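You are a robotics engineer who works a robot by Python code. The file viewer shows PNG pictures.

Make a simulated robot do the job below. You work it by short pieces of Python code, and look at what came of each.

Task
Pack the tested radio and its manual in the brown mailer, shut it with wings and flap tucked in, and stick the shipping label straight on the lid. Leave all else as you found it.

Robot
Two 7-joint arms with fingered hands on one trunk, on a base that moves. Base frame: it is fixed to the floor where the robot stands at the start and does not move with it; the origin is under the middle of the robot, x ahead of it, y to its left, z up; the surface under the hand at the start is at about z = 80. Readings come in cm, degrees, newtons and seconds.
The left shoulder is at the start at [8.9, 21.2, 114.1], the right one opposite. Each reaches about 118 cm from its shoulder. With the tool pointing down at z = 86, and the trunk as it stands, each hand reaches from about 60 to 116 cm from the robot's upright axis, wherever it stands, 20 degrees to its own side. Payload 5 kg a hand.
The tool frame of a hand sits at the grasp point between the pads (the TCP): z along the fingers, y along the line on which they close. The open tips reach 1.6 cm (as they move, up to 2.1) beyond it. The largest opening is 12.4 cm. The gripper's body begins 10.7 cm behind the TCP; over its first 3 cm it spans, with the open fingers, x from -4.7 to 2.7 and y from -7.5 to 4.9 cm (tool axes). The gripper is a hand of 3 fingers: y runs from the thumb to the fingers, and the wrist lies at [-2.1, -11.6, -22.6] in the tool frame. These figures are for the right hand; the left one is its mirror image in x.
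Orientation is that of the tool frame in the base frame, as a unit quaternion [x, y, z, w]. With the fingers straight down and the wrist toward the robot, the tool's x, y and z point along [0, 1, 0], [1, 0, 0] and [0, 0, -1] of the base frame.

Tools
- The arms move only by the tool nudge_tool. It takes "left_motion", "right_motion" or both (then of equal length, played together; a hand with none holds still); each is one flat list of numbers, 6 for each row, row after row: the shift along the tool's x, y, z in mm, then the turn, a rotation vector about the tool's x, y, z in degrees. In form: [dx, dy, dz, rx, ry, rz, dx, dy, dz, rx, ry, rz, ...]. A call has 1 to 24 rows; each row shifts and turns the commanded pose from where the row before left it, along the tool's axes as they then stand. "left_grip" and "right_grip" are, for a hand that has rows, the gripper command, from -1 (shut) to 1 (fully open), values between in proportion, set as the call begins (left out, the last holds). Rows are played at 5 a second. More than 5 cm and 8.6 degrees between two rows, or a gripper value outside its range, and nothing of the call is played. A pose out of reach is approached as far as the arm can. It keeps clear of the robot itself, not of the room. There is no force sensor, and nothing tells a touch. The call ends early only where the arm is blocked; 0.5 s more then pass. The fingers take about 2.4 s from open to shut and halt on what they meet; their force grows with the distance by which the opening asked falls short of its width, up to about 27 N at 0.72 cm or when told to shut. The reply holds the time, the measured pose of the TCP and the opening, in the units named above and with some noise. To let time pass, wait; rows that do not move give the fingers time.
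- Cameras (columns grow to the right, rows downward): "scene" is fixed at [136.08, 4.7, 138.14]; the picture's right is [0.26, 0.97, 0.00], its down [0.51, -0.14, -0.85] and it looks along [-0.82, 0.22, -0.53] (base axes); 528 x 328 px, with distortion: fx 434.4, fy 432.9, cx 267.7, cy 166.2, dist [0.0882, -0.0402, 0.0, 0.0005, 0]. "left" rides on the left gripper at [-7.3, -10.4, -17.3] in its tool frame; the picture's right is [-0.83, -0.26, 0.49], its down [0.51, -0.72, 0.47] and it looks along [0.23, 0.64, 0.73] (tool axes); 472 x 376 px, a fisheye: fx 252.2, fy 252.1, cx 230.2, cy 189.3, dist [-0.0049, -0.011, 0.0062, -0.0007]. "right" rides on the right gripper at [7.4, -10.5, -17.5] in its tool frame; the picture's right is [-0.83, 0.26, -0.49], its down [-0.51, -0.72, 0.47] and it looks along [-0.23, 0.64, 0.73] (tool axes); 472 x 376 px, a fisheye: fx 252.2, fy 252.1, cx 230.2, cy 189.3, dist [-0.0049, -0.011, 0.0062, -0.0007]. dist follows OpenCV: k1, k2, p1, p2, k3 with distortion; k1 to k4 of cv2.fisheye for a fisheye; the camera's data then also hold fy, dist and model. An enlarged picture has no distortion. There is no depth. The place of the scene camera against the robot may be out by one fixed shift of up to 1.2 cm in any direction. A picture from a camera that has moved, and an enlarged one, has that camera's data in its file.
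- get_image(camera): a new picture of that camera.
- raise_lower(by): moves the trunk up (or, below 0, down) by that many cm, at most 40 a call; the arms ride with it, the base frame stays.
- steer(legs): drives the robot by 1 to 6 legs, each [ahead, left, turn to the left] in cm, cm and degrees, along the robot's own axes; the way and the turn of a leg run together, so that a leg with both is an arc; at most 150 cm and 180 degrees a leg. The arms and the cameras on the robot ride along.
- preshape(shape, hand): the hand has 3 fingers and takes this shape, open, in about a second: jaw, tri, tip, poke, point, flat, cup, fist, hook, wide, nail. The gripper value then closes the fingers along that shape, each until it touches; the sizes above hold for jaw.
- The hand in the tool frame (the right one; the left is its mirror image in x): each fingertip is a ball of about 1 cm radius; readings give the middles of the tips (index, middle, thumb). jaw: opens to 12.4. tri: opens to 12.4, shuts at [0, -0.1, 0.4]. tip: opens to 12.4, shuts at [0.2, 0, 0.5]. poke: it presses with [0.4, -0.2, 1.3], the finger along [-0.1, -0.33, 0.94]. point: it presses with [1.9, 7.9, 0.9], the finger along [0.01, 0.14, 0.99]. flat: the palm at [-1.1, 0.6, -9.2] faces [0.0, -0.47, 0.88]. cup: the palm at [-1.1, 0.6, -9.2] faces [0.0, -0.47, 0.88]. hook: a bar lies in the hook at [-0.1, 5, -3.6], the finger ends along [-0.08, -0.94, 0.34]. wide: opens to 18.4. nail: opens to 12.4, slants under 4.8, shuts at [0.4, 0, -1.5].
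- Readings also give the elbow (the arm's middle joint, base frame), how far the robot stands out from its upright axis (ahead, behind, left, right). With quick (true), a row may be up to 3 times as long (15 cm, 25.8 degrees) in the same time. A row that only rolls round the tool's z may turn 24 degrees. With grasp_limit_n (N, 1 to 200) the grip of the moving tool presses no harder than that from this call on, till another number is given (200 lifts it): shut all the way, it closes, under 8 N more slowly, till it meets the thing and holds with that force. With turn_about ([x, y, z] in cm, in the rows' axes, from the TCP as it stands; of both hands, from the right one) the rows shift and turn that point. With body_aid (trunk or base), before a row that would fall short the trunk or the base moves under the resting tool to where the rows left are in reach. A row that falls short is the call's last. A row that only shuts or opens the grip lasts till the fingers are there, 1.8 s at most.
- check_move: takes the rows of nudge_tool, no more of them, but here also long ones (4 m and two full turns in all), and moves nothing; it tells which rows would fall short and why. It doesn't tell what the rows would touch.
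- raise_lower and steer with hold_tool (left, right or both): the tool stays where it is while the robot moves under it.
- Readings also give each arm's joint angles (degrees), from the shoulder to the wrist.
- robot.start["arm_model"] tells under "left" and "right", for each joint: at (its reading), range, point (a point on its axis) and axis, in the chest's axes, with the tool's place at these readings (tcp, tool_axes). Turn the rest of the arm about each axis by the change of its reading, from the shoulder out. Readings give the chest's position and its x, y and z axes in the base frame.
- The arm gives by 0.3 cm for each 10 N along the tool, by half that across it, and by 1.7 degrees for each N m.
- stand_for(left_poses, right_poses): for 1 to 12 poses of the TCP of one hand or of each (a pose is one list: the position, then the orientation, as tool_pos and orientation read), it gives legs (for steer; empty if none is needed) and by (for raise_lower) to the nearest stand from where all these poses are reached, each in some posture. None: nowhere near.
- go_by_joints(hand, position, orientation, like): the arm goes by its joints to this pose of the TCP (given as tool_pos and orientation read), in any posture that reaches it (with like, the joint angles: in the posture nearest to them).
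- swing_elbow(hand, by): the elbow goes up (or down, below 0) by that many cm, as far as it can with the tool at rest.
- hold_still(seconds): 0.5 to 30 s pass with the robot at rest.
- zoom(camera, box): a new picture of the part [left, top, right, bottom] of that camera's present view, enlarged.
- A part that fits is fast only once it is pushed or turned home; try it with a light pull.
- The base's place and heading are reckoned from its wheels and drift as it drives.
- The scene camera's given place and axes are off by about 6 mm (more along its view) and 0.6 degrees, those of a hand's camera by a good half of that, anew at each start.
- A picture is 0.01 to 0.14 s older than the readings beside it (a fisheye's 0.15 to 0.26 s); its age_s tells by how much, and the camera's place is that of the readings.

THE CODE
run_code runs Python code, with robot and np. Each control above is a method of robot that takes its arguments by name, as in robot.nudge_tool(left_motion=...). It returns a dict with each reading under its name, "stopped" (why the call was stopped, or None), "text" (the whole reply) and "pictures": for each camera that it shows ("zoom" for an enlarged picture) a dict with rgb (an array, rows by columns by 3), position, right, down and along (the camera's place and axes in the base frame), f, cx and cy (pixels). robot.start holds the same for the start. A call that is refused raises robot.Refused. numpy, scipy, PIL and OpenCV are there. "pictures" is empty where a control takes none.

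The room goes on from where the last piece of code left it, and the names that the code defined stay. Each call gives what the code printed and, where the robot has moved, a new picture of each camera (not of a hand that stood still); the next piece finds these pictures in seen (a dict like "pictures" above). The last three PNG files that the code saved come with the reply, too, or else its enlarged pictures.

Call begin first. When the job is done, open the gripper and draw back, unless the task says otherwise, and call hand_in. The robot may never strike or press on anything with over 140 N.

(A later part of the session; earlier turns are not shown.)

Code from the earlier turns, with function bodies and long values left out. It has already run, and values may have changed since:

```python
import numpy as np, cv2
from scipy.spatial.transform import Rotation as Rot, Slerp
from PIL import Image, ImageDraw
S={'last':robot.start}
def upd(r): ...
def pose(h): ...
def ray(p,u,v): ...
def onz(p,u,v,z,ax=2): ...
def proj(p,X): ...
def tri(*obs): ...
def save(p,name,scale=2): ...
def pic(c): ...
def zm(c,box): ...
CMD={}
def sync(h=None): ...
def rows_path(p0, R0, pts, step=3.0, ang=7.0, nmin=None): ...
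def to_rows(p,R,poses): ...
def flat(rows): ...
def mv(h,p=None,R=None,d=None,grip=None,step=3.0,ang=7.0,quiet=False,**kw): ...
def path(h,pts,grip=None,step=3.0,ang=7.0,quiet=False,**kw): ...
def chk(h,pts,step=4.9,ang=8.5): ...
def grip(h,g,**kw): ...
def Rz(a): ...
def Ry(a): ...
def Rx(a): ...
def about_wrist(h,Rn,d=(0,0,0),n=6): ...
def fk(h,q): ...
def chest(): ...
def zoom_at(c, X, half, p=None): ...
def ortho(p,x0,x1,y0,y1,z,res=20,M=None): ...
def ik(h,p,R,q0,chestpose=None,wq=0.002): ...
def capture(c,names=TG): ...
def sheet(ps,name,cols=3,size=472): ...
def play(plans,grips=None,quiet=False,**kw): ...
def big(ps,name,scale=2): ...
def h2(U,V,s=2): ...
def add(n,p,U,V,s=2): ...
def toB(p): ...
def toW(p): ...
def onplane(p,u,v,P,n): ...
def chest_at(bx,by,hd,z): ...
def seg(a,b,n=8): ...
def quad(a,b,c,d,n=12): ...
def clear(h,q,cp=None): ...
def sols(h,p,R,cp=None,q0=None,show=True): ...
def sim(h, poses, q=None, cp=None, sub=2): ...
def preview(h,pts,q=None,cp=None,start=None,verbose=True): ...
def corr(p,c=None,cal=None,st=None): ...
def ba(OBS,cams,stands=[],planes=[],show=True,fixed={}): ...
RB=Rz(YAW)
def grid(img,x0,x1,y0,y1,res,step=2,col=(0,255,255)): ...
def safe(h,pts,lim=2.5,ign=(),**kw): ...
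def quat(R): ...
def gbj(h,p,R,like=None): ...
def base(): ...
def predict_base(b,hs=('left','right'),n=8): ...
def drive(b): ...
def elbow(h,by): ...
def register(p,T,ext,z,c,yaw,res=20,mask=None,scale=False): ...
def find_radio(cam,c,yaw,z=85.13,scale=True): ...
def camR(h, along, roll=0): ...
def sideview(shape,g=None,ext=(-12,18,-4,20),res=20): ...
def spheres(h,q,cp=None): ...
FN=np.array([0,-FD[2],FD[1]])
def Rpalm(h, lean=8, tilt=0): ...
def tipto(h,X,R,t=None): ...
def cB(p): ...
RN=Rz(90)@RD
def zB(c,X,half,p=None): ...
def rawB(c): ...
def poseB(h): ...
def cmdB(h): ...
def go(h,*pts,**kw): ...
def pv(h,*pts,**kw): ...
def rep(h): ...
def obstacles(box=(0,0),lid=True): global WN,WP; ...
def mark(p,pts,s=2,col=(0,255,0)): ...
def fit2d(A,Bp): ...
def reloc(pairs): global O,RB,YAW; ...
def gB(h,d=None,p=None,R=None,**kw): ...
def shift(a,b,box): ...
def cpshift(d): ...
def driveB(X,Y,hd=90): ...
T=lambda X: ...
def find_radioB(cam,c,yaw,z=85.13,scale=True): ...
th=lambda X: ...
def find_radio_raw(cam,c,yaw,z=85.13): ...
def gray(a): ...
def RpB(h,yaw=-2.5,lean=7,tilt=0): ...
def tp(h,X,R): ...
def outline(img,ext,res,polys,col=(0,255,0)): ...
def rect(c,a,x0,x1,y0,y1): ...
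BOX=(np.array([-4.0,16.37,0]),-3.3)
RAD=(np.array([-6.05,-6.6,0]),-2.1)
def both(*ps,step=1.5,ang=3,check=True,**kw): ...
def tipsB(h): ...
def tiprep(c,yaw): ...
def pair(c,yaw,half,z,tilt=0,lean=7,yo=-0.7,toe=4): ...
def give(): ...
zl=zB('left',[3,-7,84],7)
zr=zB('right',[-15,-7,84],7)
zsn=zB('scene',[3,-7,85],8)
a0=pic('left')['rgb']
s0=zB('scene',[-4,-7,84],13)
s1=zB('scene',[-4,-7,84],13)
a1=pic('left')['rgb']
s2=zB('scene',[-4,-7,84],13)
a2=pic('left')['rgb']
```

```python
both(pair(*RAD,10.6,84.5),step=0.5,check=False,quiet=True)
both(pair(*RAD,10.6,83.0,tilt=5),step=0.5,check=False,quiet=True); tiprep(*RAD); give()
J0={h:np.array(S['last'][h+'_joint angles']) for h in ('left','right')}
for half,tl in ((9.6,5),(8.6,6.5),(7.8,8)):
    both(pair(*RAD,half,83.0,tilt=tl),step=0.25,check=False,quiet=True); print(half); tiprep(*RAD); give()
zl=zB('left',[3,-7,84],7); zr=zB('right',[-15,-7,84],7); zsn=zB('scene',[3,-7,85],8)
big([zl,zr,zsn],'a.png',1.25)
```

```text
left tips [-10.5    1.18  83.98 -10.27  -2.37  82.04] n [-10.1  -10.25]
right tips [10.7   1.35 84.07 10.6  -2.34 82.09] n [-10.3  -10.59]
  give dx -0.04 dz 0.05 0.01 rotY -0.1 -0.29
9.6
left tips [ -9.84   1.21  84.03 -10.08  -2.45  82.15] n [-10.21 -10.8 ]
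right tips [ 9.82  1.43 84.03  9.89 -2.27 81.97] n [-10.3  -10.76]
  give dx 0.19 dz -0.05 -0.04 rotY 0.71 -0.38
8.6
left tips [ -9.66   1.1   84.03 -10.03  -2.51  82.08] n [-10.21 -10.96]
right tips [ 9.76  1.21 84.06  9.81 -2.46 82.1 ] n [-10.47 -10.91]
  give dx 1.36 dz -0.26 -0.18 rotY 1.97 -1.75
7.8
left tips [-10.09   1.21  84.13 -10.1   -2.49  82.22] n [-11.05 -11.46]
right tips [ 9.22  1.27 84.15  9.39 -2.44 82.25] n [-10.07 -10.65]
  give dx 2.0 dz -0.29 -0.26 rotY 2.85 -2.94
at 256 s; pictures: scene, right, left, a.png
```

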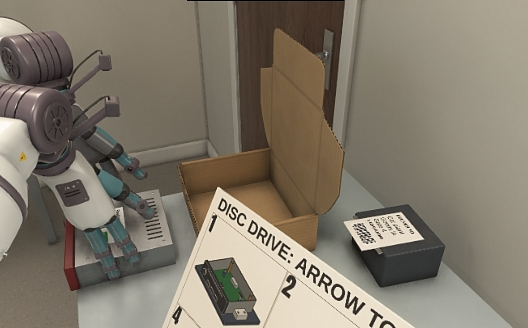

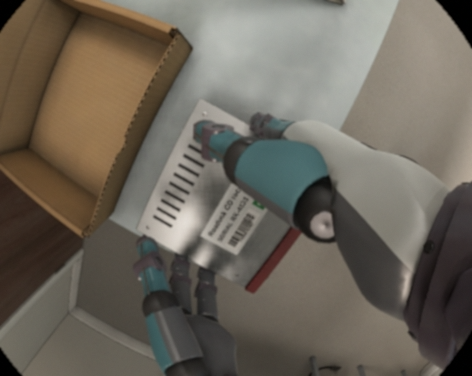

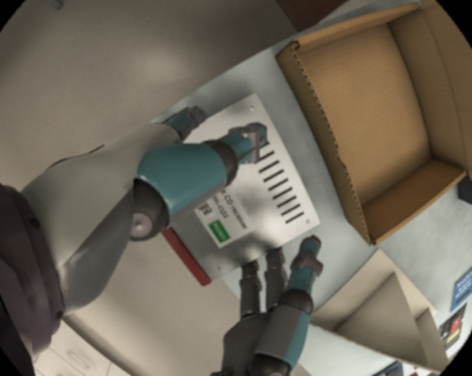

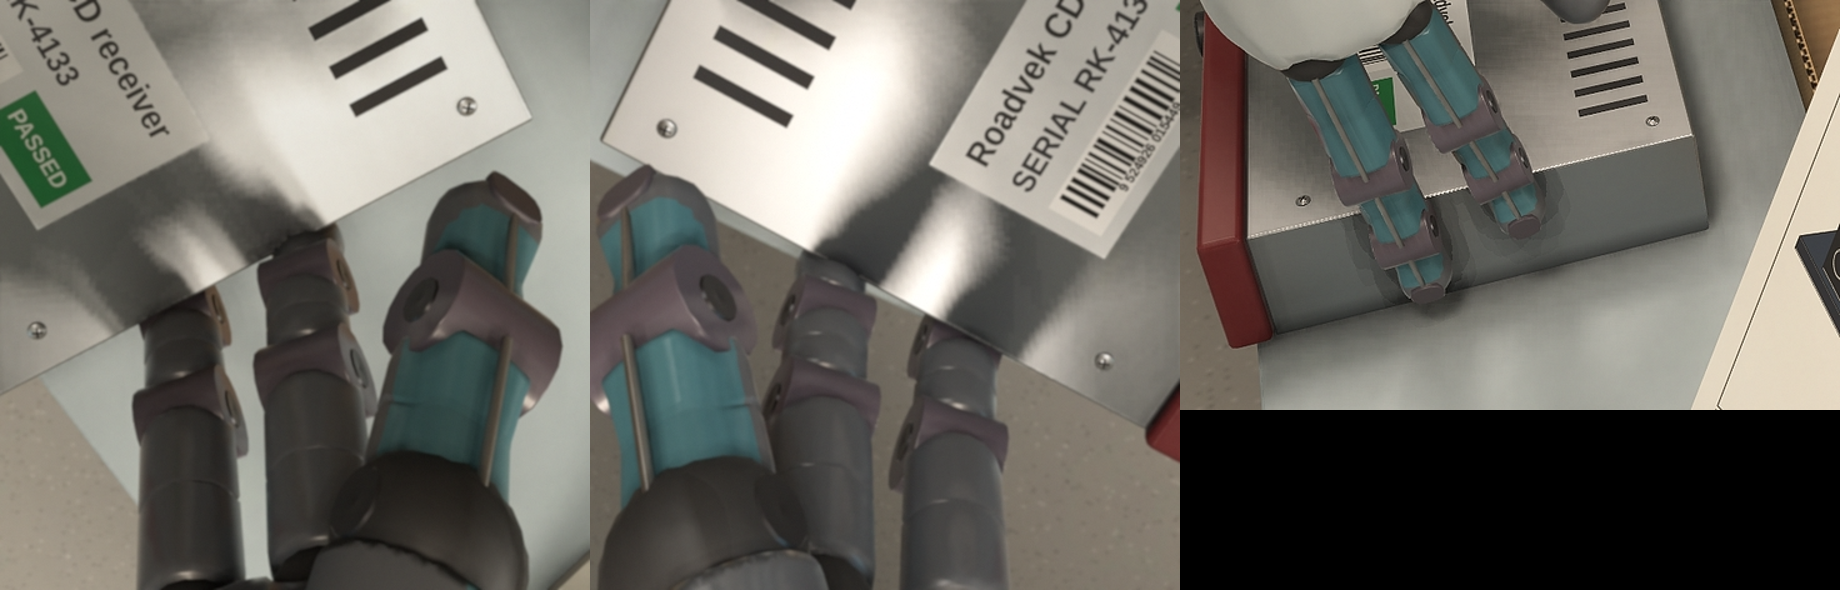

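```python
s0=zB('scene',[-4,-7,84],13)
both(pair(*RAD,7.8,84.2,tilt=8),step=0.3,check=False,quiet=True); tiprep(*RAD); give()
s1=zB('scene',[-4,-7,84],13)
for i in range(3): upd(robot.hold_still(seconds=0.7)); tiprep(*RAD); give()
s2=zB('scene',[-4,-7,84],13)
big([s0,s1,s2],'a.png',1.15)
```

```text
left tips [-9.36  1.2  85.2  -9.36 -2.4  83.3 ] n [-10.06 -10.43]
right tips [ 9.95  1.2  85.28  9.85 -2.5  83.38] n [-10.74 -11.04]
  give dx 2.28 dz -0.45 -0.3 rotY 3.34 -3.04
left tips [-9.4   1.24 85.3  -9.57 -2.48 83.34] n [-10.14 -10.7 ]
right tips [10.01  1.35 85.3   9.92 -2.46 83.37] n [-10.82 -11.12]
  give dx 2.21 dz -0.4 -0.35 rotY 3.23 -3.04
left tips [-9.64  1.29 85.35 -9.69 -2.34 83.38] n [-10.36 -10.78]
right tips [ 9.73  1.35 85.28  9.48 -2.61 83.42] n [-10.73 -10.88]
  give dx 2.03 dz -0.42 -0.27 rotY 3.26 -3.12
left tips [-9.56  1.2  85.31 -9.63 -2.5  83.46] n [-10.24 -10.65]
right tips [ 9.67  1.44 85.24  9.43 -2.68 83.28] n [-10.5  -10.67]
  give dx 2.21 dz -0.38 -0.45 rotY 3.46 -3.28
at 259 s; pictures: scene, right, left, a.png
```

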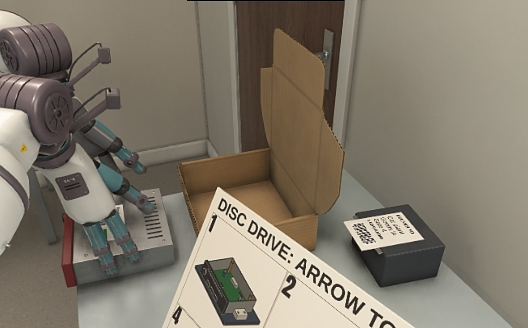

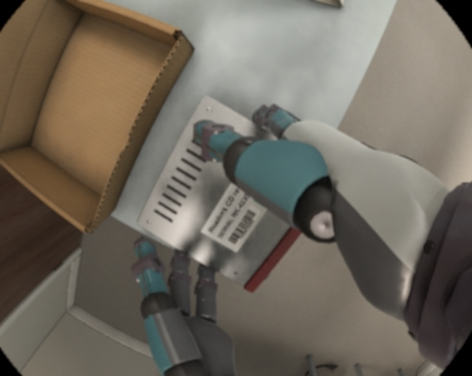

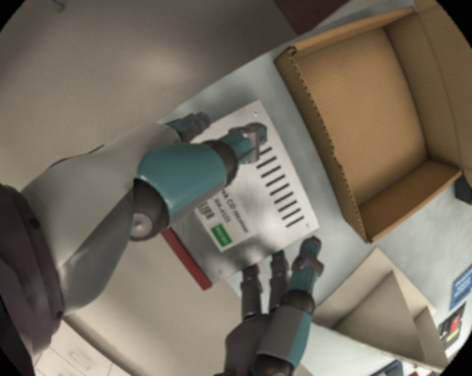

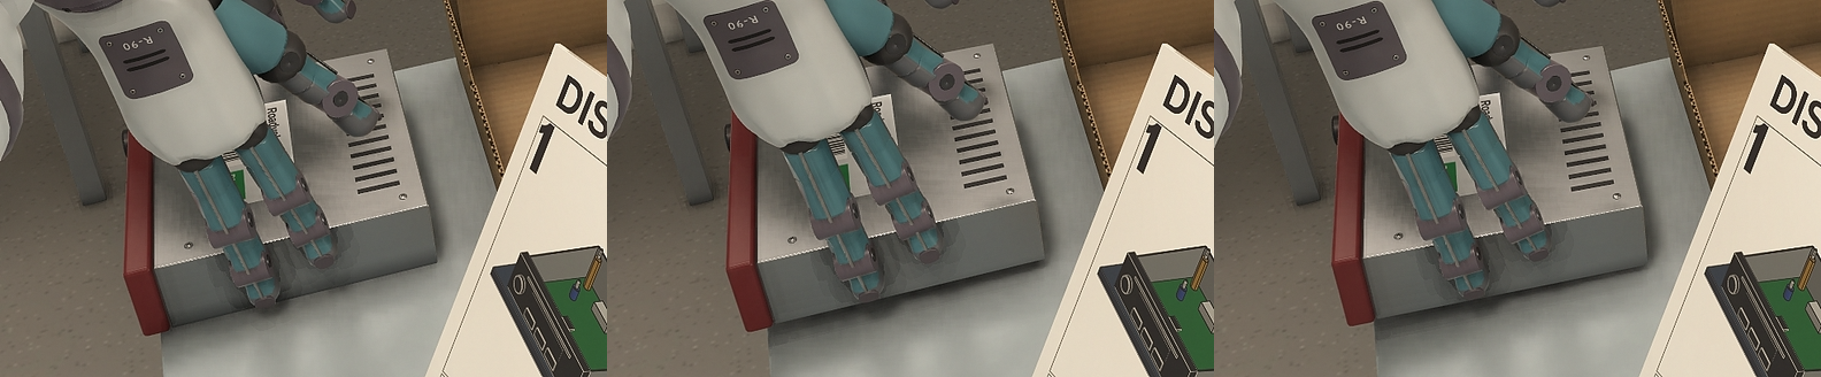

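```python
both(pair(*RAD,7.8,83.3,tilt=8),step=0.3,check=False,quiet=True)
both(pair(*RAD,10.5,83.3,tilt=5),step=0.5,check=False,quiet=True)
c3,y3,zz=find_radioB('left',*RAD)
both(pair(*RAD,10.5,82.7,tilt=5,lean=5),step=0.5,check=False,quiet=True); tiprep(*RAD)
for half,tl in ((8.6,6.5),(7.6,8),(7.0,9),(6.4,10)):
    both(pair(*RAD,half,82.7,tilt=tl,lean=5),step=0.25,check=False,quiet=True); print(half); tiprep(*RAD); give()
zl=zB('left',[3,-7,84],7); zr=zB('right',[-15,-7,84],7); zsn=zB('scene',[3,-7,85],8)
big([zl,zr,zsn],'a.png',1.25)
```

```text
radio left [-6.08 -6.4   0.  ] -2.29 0.618 [0.9919999837875366, 0.9810000061988831]
left tips [-10.41   1.2   83.53 -10.41  -2.61  81.8 ] n [-10.18 -10.58]
right tips [ 9.95  1.13 83.55 10.16 -2.62 81.79] n [ -9.78 -10.36]
8.6
left tips [-9.87  1.26 83.74 -9.99 -2.57 81.95] n [-10.57 -11.09]
right tips [ 9.5   1.1  83.57  9.55 -2.66 81.85] n [-10.36 -10.79]
  give dx 1.05 dz -0.14 -0.25 rotY 1.82 -1.76
7.6
left tips [-9.07  1.34 83.78 -9.11 -2.5  81.92] n [-10.28 -10.73]
right tips [10.1   1.18 84.   10.19 -2.52 82.  ] n [-11.17 -11.67]
  give dx 1.88 dz -0.32 -0.26 rotY 3.04 -3.07
7.0
left tips [-9.69  1.21 83.8  -9.92 -2.57 82.06] n [-10.84 -11.45]
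right tips [ 9.33  1.42 83.83  9.34 -2.35 82.03] n [-10.38 -10.81]
  give dx 2.81 dz -0.41 -0.43 rotY 4.02 -4.35
6.4
left tips [-9.57  1.16 83.91 -9.56 -2.49 82.11] n [-10.62 -10.99]
right tips [ 9.47  1.47 83.97  9.53 -2.31 82.15] n [-10.67 -11.12]
  give dx 3.54 dz -0.58 -0.47 rotY 5.66 -5.36
at 268 s; pictures: scene, right, left, a.png
```

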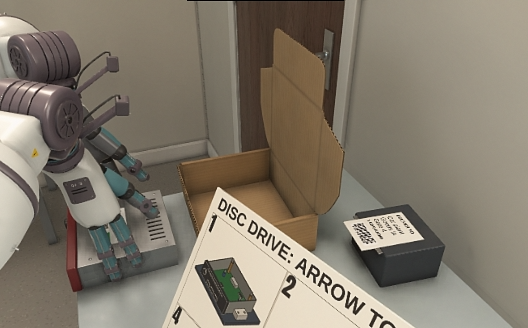

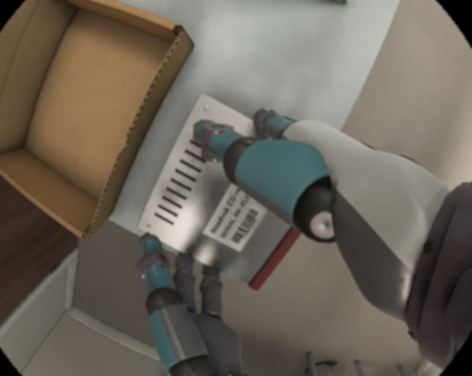

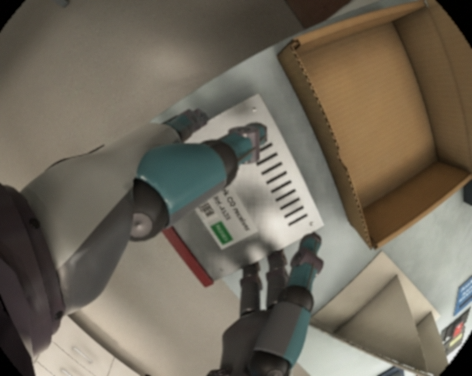

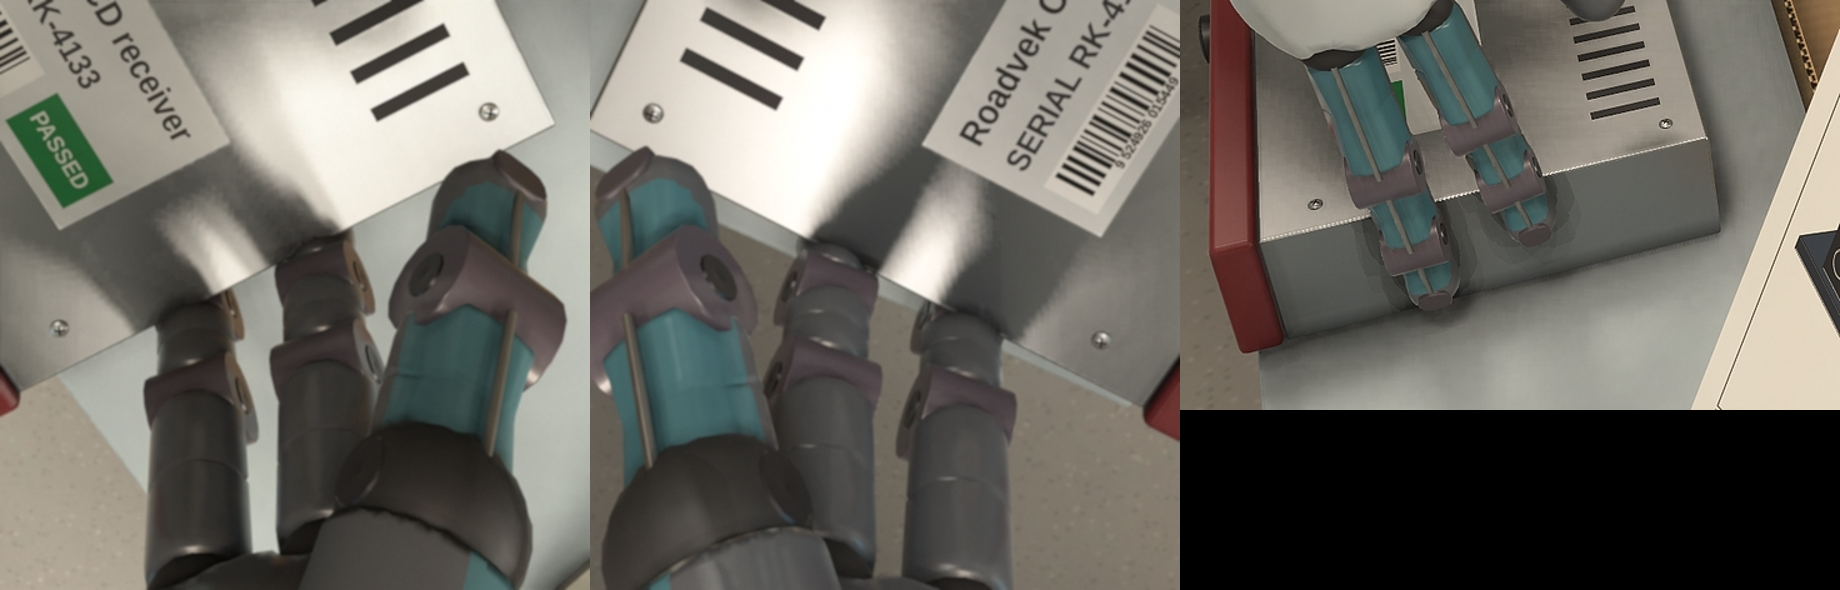

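```python
def rel():
    zl=zB('left',[*( (tipsB('right')[0]+tipsB('right')[1])/2+[-1,0,0.5])],7); return zl
s0=zB('scene',[-2,-7,84],12)
both(pair(*RAD,6.3,84.7,tilt=10,lean=5),step=0.3,check=False,quiet=True); tiprep(*RAD); give()
s1=zB('scene',[-2,-7,84],12)
upd(robot.hold_still(seconds=6)); tiprep(*RAD); give()
s2=zB('scene',[-2,-7,84],12)
big([s0,s1,s2],'a.png',1.15)
```

```text
left tips [-9.52  1.33 86.06 -9.6  -2.48 84.34] n [-10.24 -10.68]
right tips [ 9.51  1.43 86.13  9.61 -2.33 84.38] n [-10.24 -10.73]
  give dx 4.27 dz -0.53 -0.48 rotY 6.44 -6.36
left tips [-9.49  1.16 85.84 -9.72 -2.58 84.2 ] n [-10.27 -10.85]
right tips [ 9.35  1.47 86.08  9.44 -2.24 84.3 ] n [-10.27 -10.73]
  give dx 4.06 dz -0.68 -0.56 rotY 6.32 -6.32
at 276 s; pictures: scene, right, left, a.png
```

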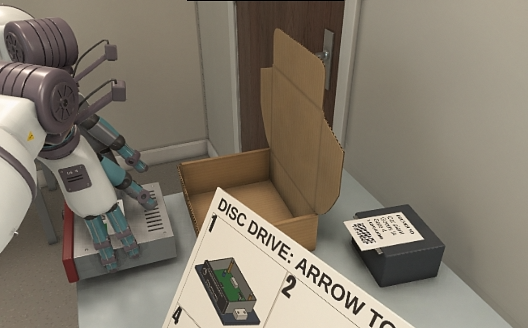

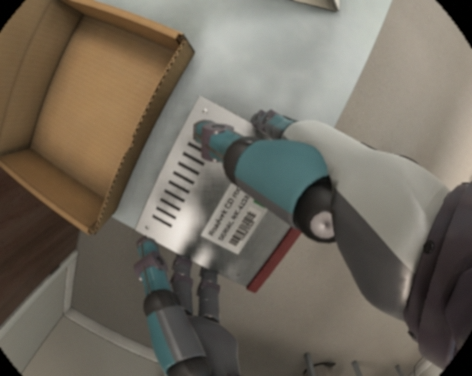

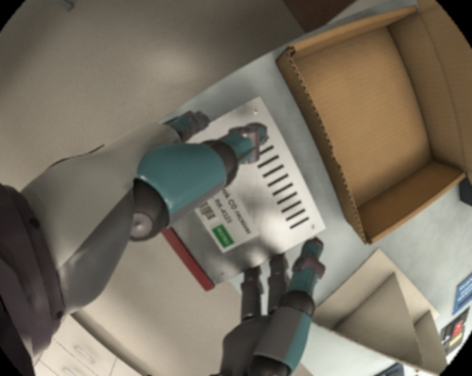

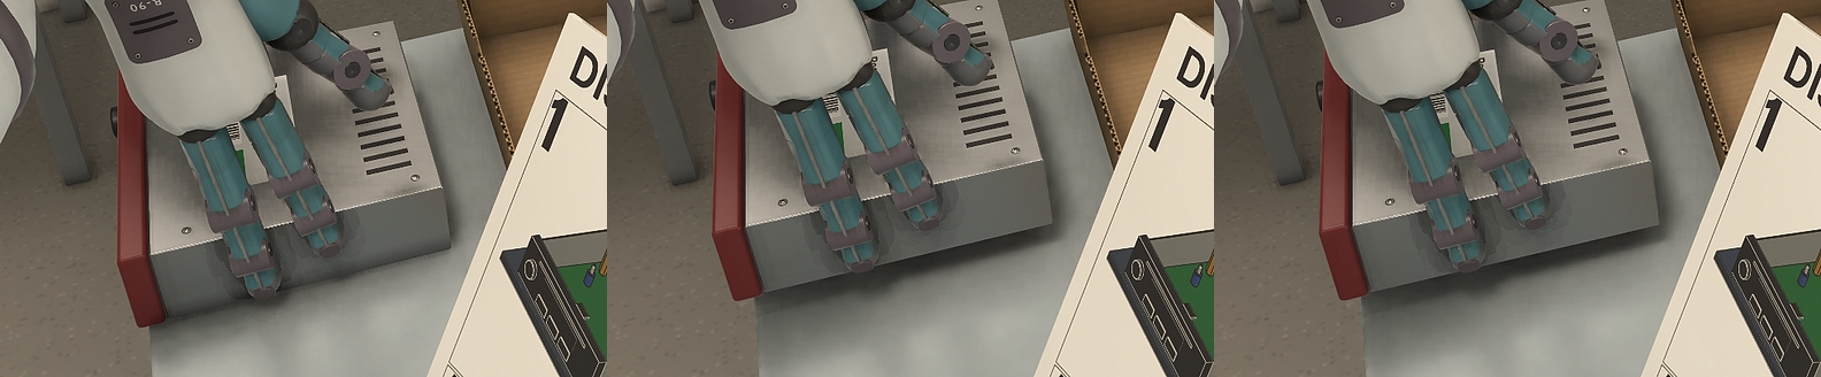

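```python
def inbox(x,y): return BOX[0]+Rz(BOX[1])@np.array([x,y,0])
G=dict(tilt=10,lean=5)
both(pair(*RAD,6.3,92.8,**G),step=0.8,quiet=True); give()
cpos=inbox(0,0.7); cyaw=-3.3
both(pair(cpos,cyaw,6.3,92.8,**G),step=1.0); give(); tiprep(cpos,cyaw)
zl=zB('left',[-3,16,92],17); zr=zB('right',[-5,16,92],17); zsn=zB('scene',[-4,16,92],18)
big([zl,zr,zsn],'a.png',1.25)
```

```text
left pred [ 78.  37. -56. 109.  75. -84. 154.] 0.02 {}
right pred [ 75.  33. -53. 109.  71. -87. 155.] 0.02 {}
  give dx 3.87 dz -0.49 -0.35 rotY 6.5 -6.42
left pred [ 91.  18. -57.  61.  77. -83. 126.] 0.03 {'lid': (4.5, 'cam')}
right pred [ 88.  18. -53.  62.  73. -84. 129.] 0.03 {'lid': (5.2, 'cam'), 'sign': (7.8, 'fore')}
left t 284.0 B [ -3.63  15.98 101.81] err [-2.07  0.64 -0.75] aerr [-0.5   5.94  1.22] w 5.82 J [93, 18, -60, 59, 75, -85, 127] elbB [-39. -26. 117.]
right t 284.0 B [ -4.4   16.11 101.96] err [ 2.34  0.44 -0.6 ] aerr [-0.52 -5.77 -0.46] w 6.0 J [90, 18, -55, 61, 70, -87, 129] elbB [ 27. -29. 116.]
  give dx 4.4 dz -0.75 -0.6 rotY 5.94 -5.77
left tips [-9.36  1.26 93.84 -9.56 -2.45 92.16] n [-10.08 -10.69]
right tips [ 9.52  1.66 94.06  9.66 -2.18 92.15] n [-10.27 -10.79]
at 284 s; pictures: scene, right, left, a.png
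```

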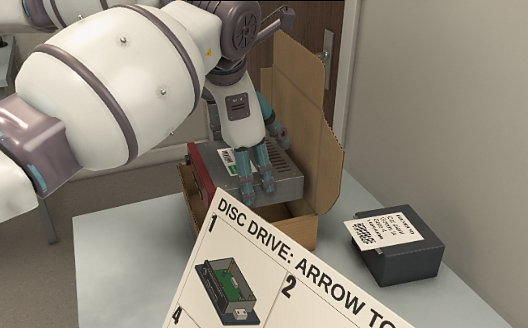

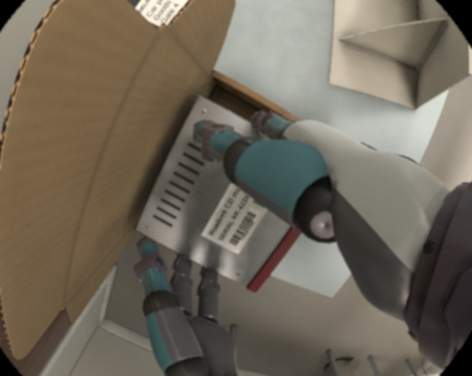

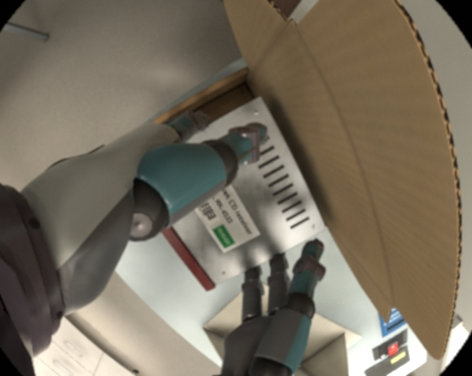

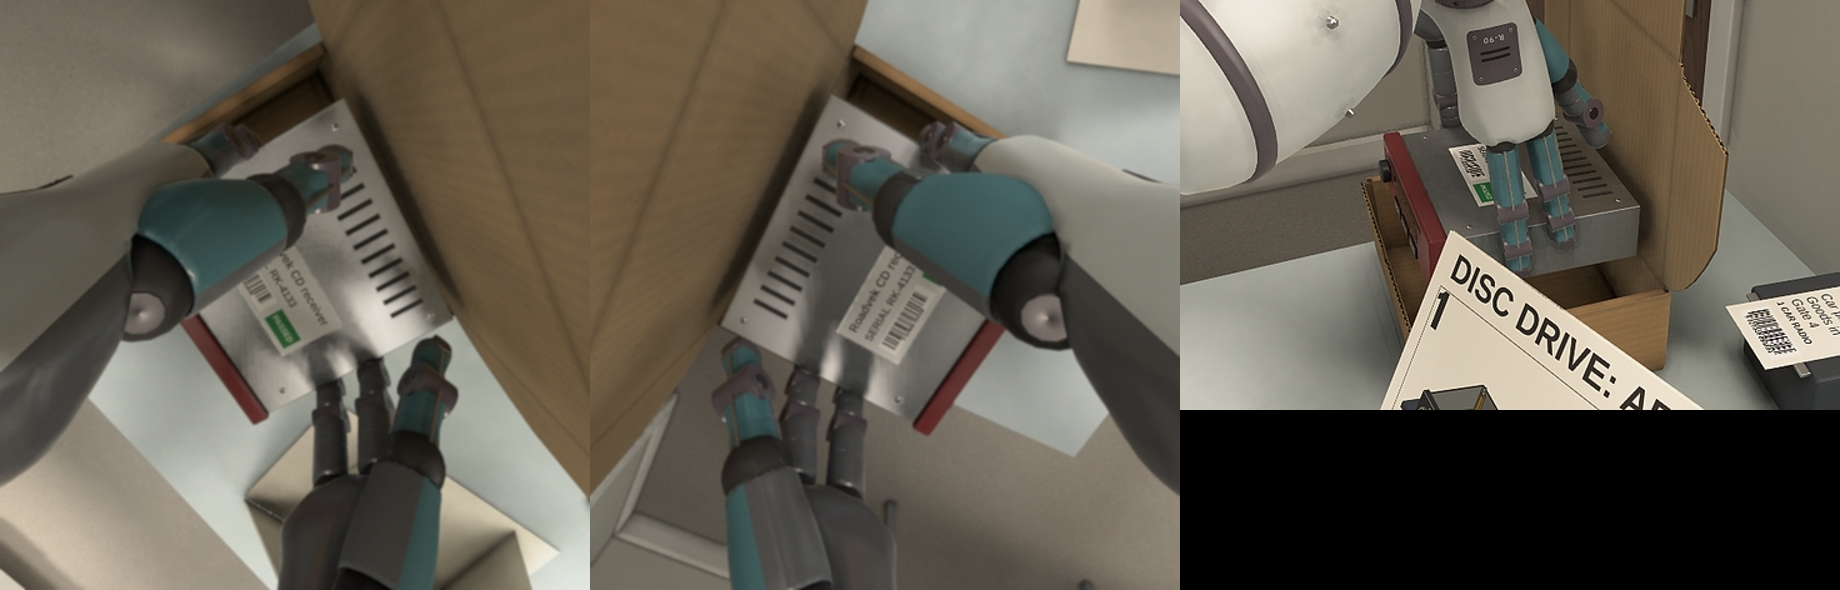

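```python
MB=(BOX[0],Rz(BOX[1])); ext=(-15,15,-13,13)
ims=[outline(grid(ortho(z,*ext,95.4,20,MB),*ext,20),ext,20,[rect([0,1.0],0,-8.8,8.8,-8.25,7.55)]) for z in (zl,zr,zsn)]
ims2=[outline(grid(ortho(z,*ext,88.7,20,MB),*ext,20),ext,20,[rect([0,0],0,-12.8,12.8,-10,10)]) for z in (zl,zr,zsn)]
Image.fromarray(np.vstack([np.hstack(ims),np.hstack(ims2)])).save('a.png')
```

```text
at 284 s; pictures: a.png
```

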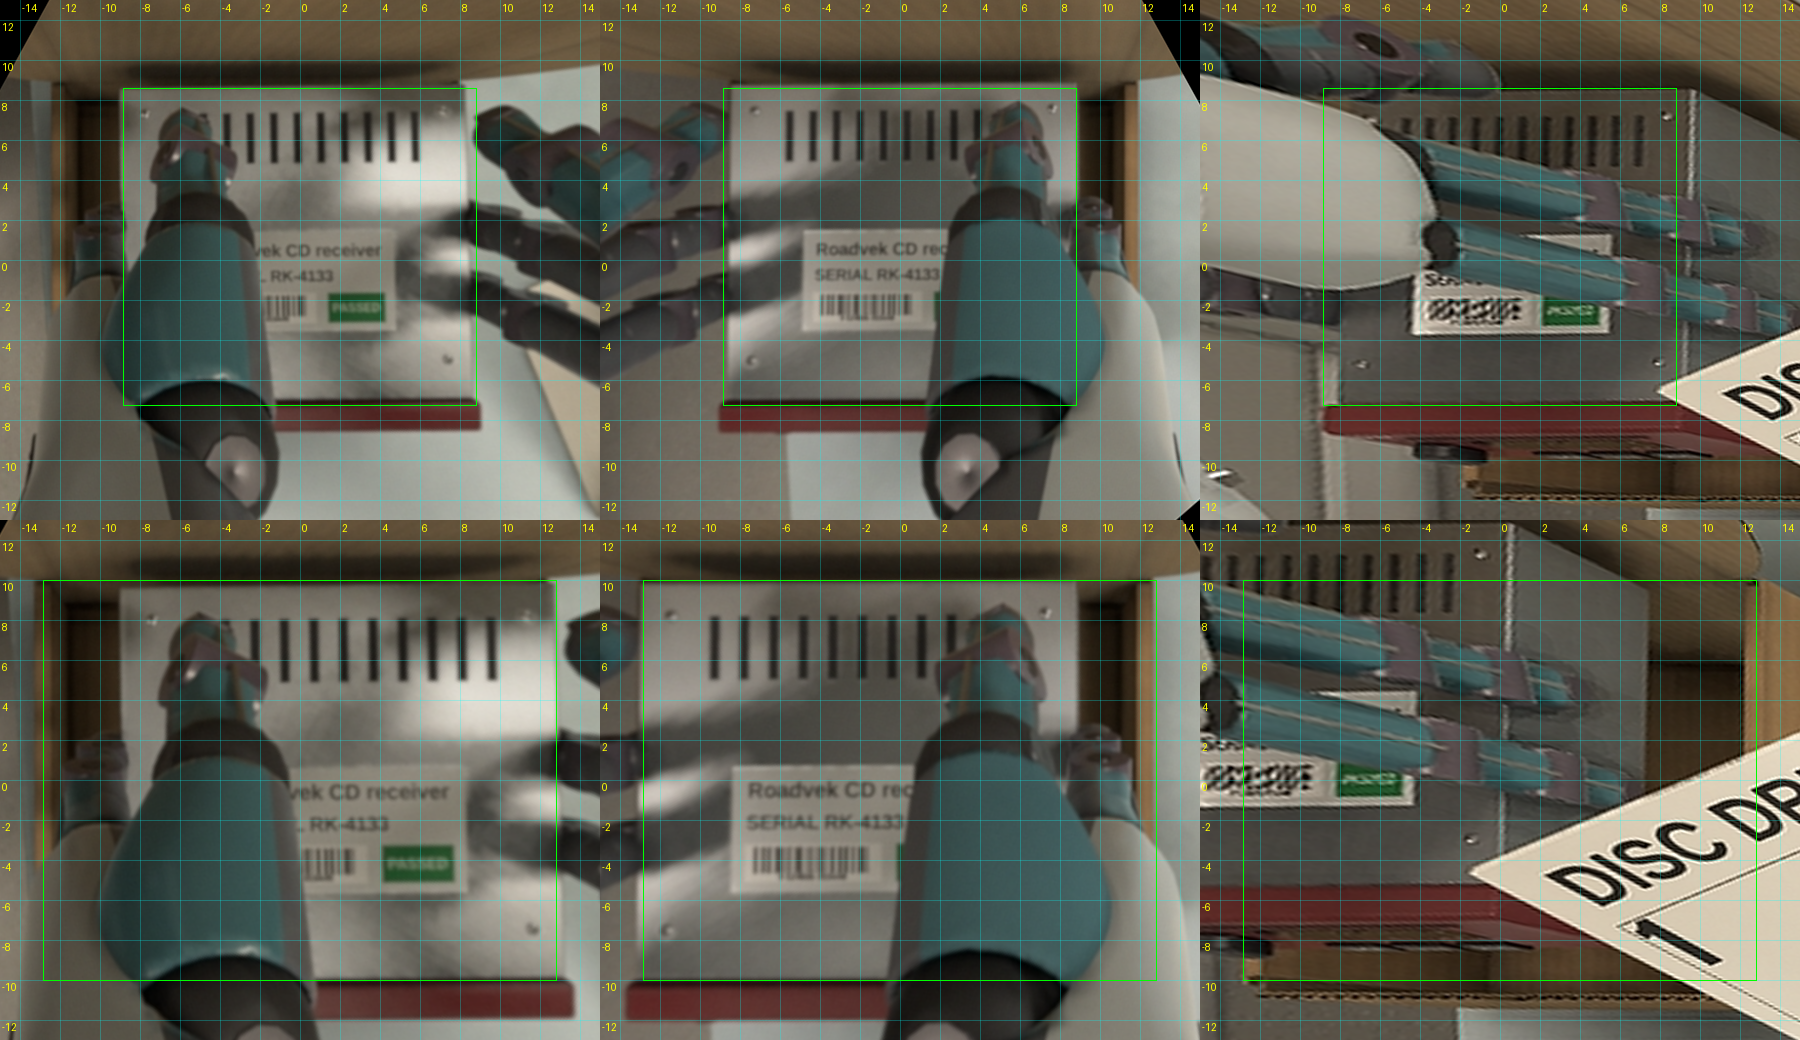

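```python
cpos=inbox(0,0.9)
both(pair(cpos,cyaw,6.3,89.0,**G),step=0.6,quiet=True)
G=dict(tilt=7.5,lean=5)
both(pair(cpos,cyaw,6.3,85.8,**G),step=0.5,quiet=True); give(); tiprep(BOX[0],cyaw)
zl=zB('left',[-3,16,88],17); zr=zB('right',[-5,16,88],17); zsn=zB('scene',[-4,16,90],18)
big([zl,zr,zsn],'a.png',1.25)
```

```text
left pred [ 89.  18. -58.  59.  77. -80. 124.] 0.01 {'lid': (2.7, 'cam')}
right pred [ 86.  17. -53.  61.  72. -82. 127.] 0.01 {'lid': (3.7, 'cam'), 'sign': (5.2, 'fore')}
left pred [ 88.  16. -59.  57.  74. -79. 124.] 0.01 {'lid': (2.6, 'cam')}
right pred [ 85.  16. -55.  59.  70. -80. 127.] 0.01 {'lid': (3.4, 'cam'), 'sign': (4.0, 'fore')}
  give dx 4.59 dz -0.75 -0.66 rotY 5.41 -5.28
left tips [-9.54  2.16 86.83 -9.67 -1.72 85.11] n [-10.21 -10.69]
right tips [ 9.43  2.52 86.89  9.5  -1.25 85.09] n [-10.34 -10.72]
at 288 s; pictures: scene, right, left, a.png
```

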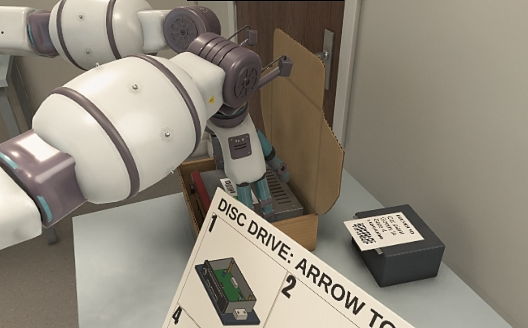

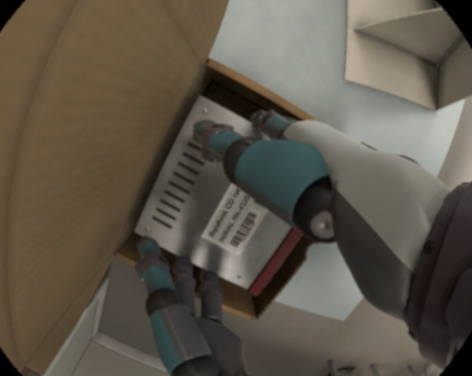

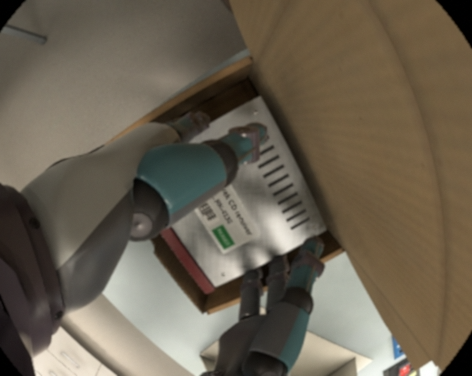

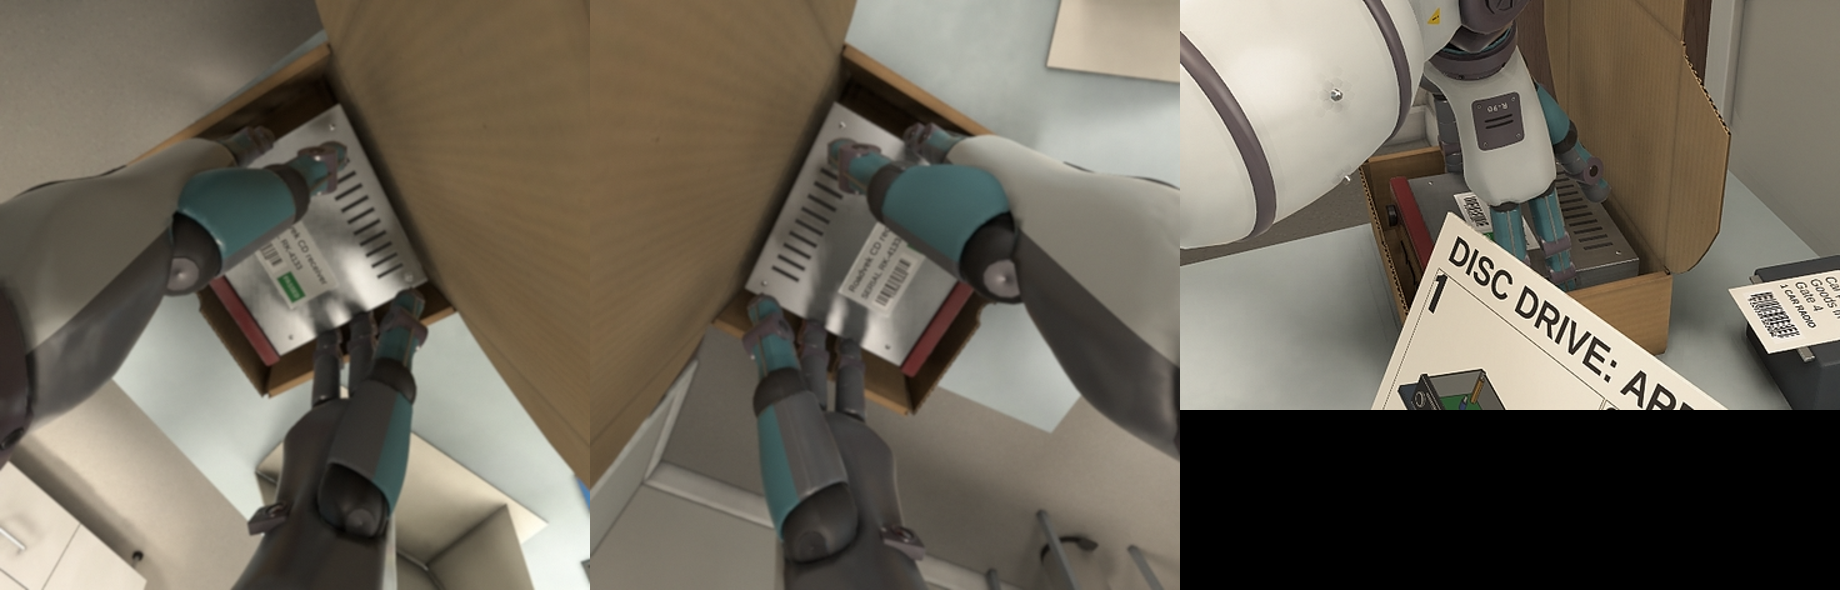

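```python
cpos=inbox(0,1.0)
both(pair(cpos,cyaw,6.3,83.15,**G),step=0.35,quiet=True); give(); tiprep(BOX[0],cyaw)
both(pair(inbox(0,1.3),cyaw,10.0,83.2,tilt=0,lean=5),step=0.4,ang=1,quiet=True,check=False); give(); tiprep(BOX[0],cyaw)
zl=zB('left',[-3,16,88],17); zr=zB('right',[-5,16,88],17); zsn=zB('scene',[-4,16,90],18)
big([zl,zr,zsn],'a.png',1.25)
```

```text
left pred [ 86.  15. -59.  55.  73. -77. 122.] 0.0 {'lid': (2.5, 'cam')}
right pred [ 84.  16. -55.  57.  69. -79. 125.] 0.0 {'lid': (3.3, 'cam'), 'sign': (2.6, 'fore')}
  give dx 4.54 dz -0.75 -0.62 rotY 5.72 -5.39
left tips [-9.53  2.14 84.17 -9.63 -1.64 82.45] n [-10.23 -10.67]
right tips [ 9.48  2.51 84.31  9.54 -1.25 82.49] n [-10.34 -10.72]
  give dx 0.84 dz -0.34 -0.25 rotY 1.83 -1.51
left tips [-10.23   2.4   83.96  -9.93  -1.32  82.25] n [-9.67 -9.58]
right tips [10.03  2.57 83.97  9.56 -1.28 82.27] n [-9.84 -9.61]
at 292 s; pictures: scene, right, left, a.png
```

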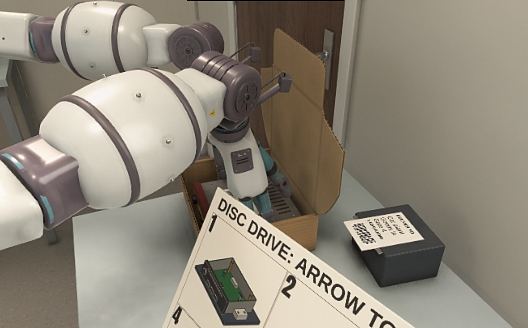

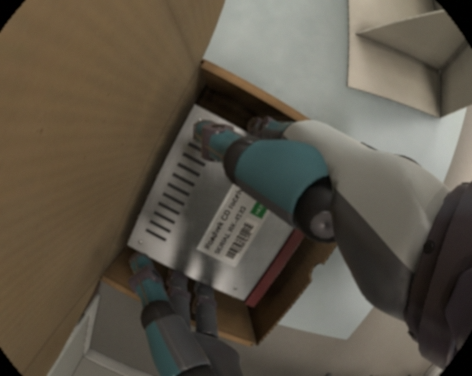

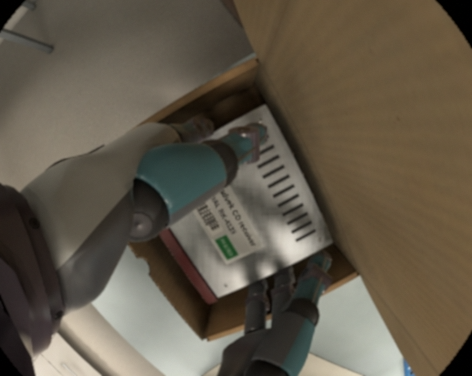

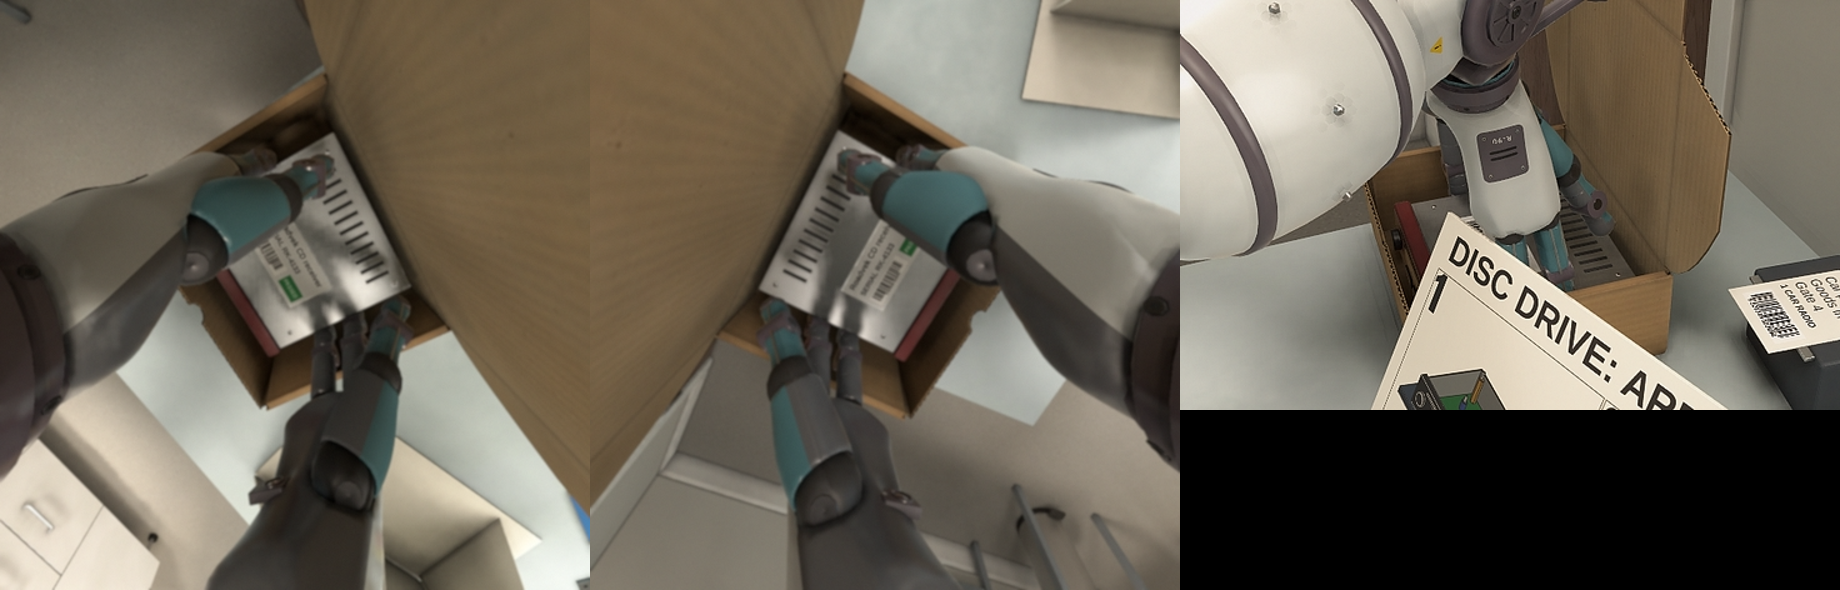

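```python
both(pair(inbox(0,1.3),cyaw,10.25,83.2,tilt=0,lean=5),step=0.3,quiet=True,check=False)
upd(robot.hold_still(seconds=2)); give(); tiprep(BOX[0],cyaw)
both(pair(inbox(0,1.3),cyaw,10.25,87,tilt=0,lean=5),step=0.6,quiet=True,check=False); give()
both(pair(inbox(0,0),cyaw,10.3,93,tilt=0,lean=5),pair(inbox(0,-8),cyaw,15,98,tilt=0,lean=7),step=1.5,quiet=True)
zl=zB('left',[-4,16,86],16); zr=zB('right',[-4,16,86],16); zsn=zB('scene',[-4,16,90],18)
ext=(-15,15,-13,13)
big([outline(grid(ortho(z,*ext,85.5,20,MB),*ext,20),ext,20,[rect([0,1.5],0,-8.8,8.8,-8.25,7.55)]) for z in (zl,zr)]+[zsn],'a.png',1)
```

```text
give dx -0.41 dz -0.19 -0.05 rotY 0.12 0.07
left tips [-10.13   2.38  83.83 -10.28  -1.51  82.1 ] n [-10.25 -10.69]
right tips [ 9.92  2.72 83.96 10.07 -1.07 82.15] n [-10.21 -10.61]
  give dx -0.39 dz -0.19 -0.16 rotY 0.26 0.07
left pred [ 91.  31. -60.  84.  75. -90. 138.] 0.02 {'lid': (2.2, 'cam')}
right pred [ 87.  29. -54.  85.  70. -94. 140.] 0.02 {'lid': (3.0, 'cam'), 'sign': (5.6, 'fore')}
at 300 s; pictures: scene, right, left, a.png
```

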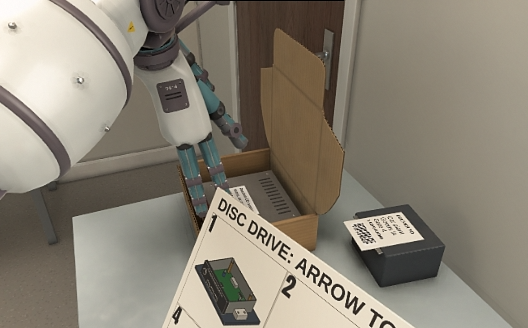

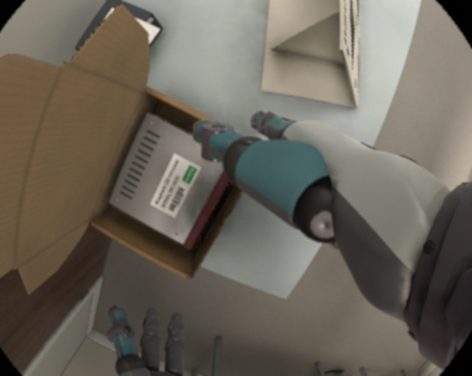

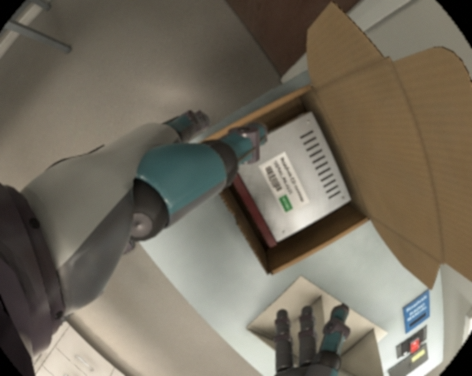

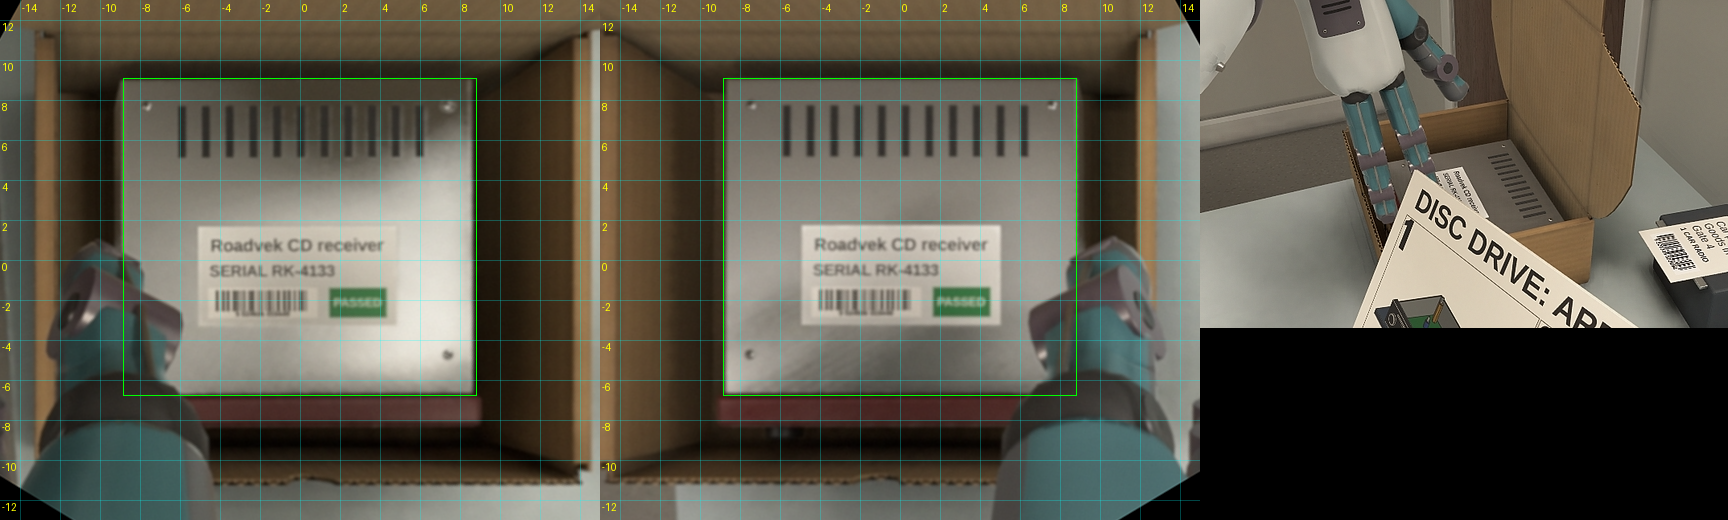

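```python
go('left',tp('left',[-24,-8,102],RpB('left')),([-22,-8,116],Rx(20)@RN))
go('right',tp('right',[2,-10,104],RpB('right')),([2,-10,122],Rx(15)@RN))
for h in ('left','right'): upd(robot.preshape(shape='jaw',hand=h))
go('right',([35,5,128],Rz(-20)@Rx(15)@RN))
p=rawB('right'); zr=zB('right',[60,30,81],25); 
big([grid(ortho(p,10,120,-20,52,80.5,10),10,120,-20,52,10,step=10),zr],'a.png',1)
```

```text
end q [100.  57. -74. 132.  36. -83.  74.] elb [ 16. -48. 126.] maxerr 0.02 {'lid': (17.2, 'cam'), 'sign': (34.7, 'hand'), 'handle': (44.3, 'hand'), 'wall': (39.3, 'cam'), 'table': (27.3, 'elb')}
left t 304.6 B [-21.68  -7.9  115.92] err [ 0.32  0.1  -0.08] aerr [-0.12  0.16  0.01] w 5.66 J [101, 56, -75, 131, 36, -84, 75] elbB [-65. -40. 126.]
{'lid': (35.9, 'hand'), 'sign': (44.5, 'hand'), 'handle': (61.0, 'hand'), 'wall': (58.9, 'hand'), 'table': (37.2, 'elb')}
end q [108.  44. -72. 127.  47. -92.  74.] elb [125. -27. 130.] maxerr 0.02 {'lid': (18.5, 'cam'), 'sign': (9.6, 'hand'), 'handle': (61.1, 'cam'), 'wall': (40.8, 'cam'), 'table': (25.0, 'elb')}
right t 309.6 B [  1.88  -9.78 122.04] err [-0.12  0.22  0.04] aerr [ 0.33 -0.01  0.28] w 6.02 J [112, 45, -77, 127, 48, -90, 76] elbB [ 46. -37. 132.]
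{'lid': (38.4, 'hand'), 'sign': (32.5, 'hand'), 'handle': (73.7, 'hand'), 'wall': (60.1, 'hand'), 'table': (42.8, 'elb')}
end q [114.  60. -75. 100.  52. -78.  56.] elb [135. -36. 133.] maxerr 0.01 {'lid': (34.8, 'hand'), 'sign': (28.2, 'hand'), 'handle': (74.5, 'hand'), 'wall': (45.2, 'hand'), 'table': (42.9, 'elb')}
right t 314.9 B [ 34.7    5.13 127.98] err [-0.3   0.13 -0.02] aerr [-0.26  0.32  0.06] w 11.87 J [113, 60, -73, 100, 51, -79, 56] elbB [ 54. -47. 133.]
{'lid': (38.7, 'hand'), 'sign': (30.4, 'hand'), 'handle': (87.3, 'cam'), 'wall': (45.0, 'hand'), 'table': (43.4, 'elb')}
at 315 s; pictures: scene, right, left, a.png
```

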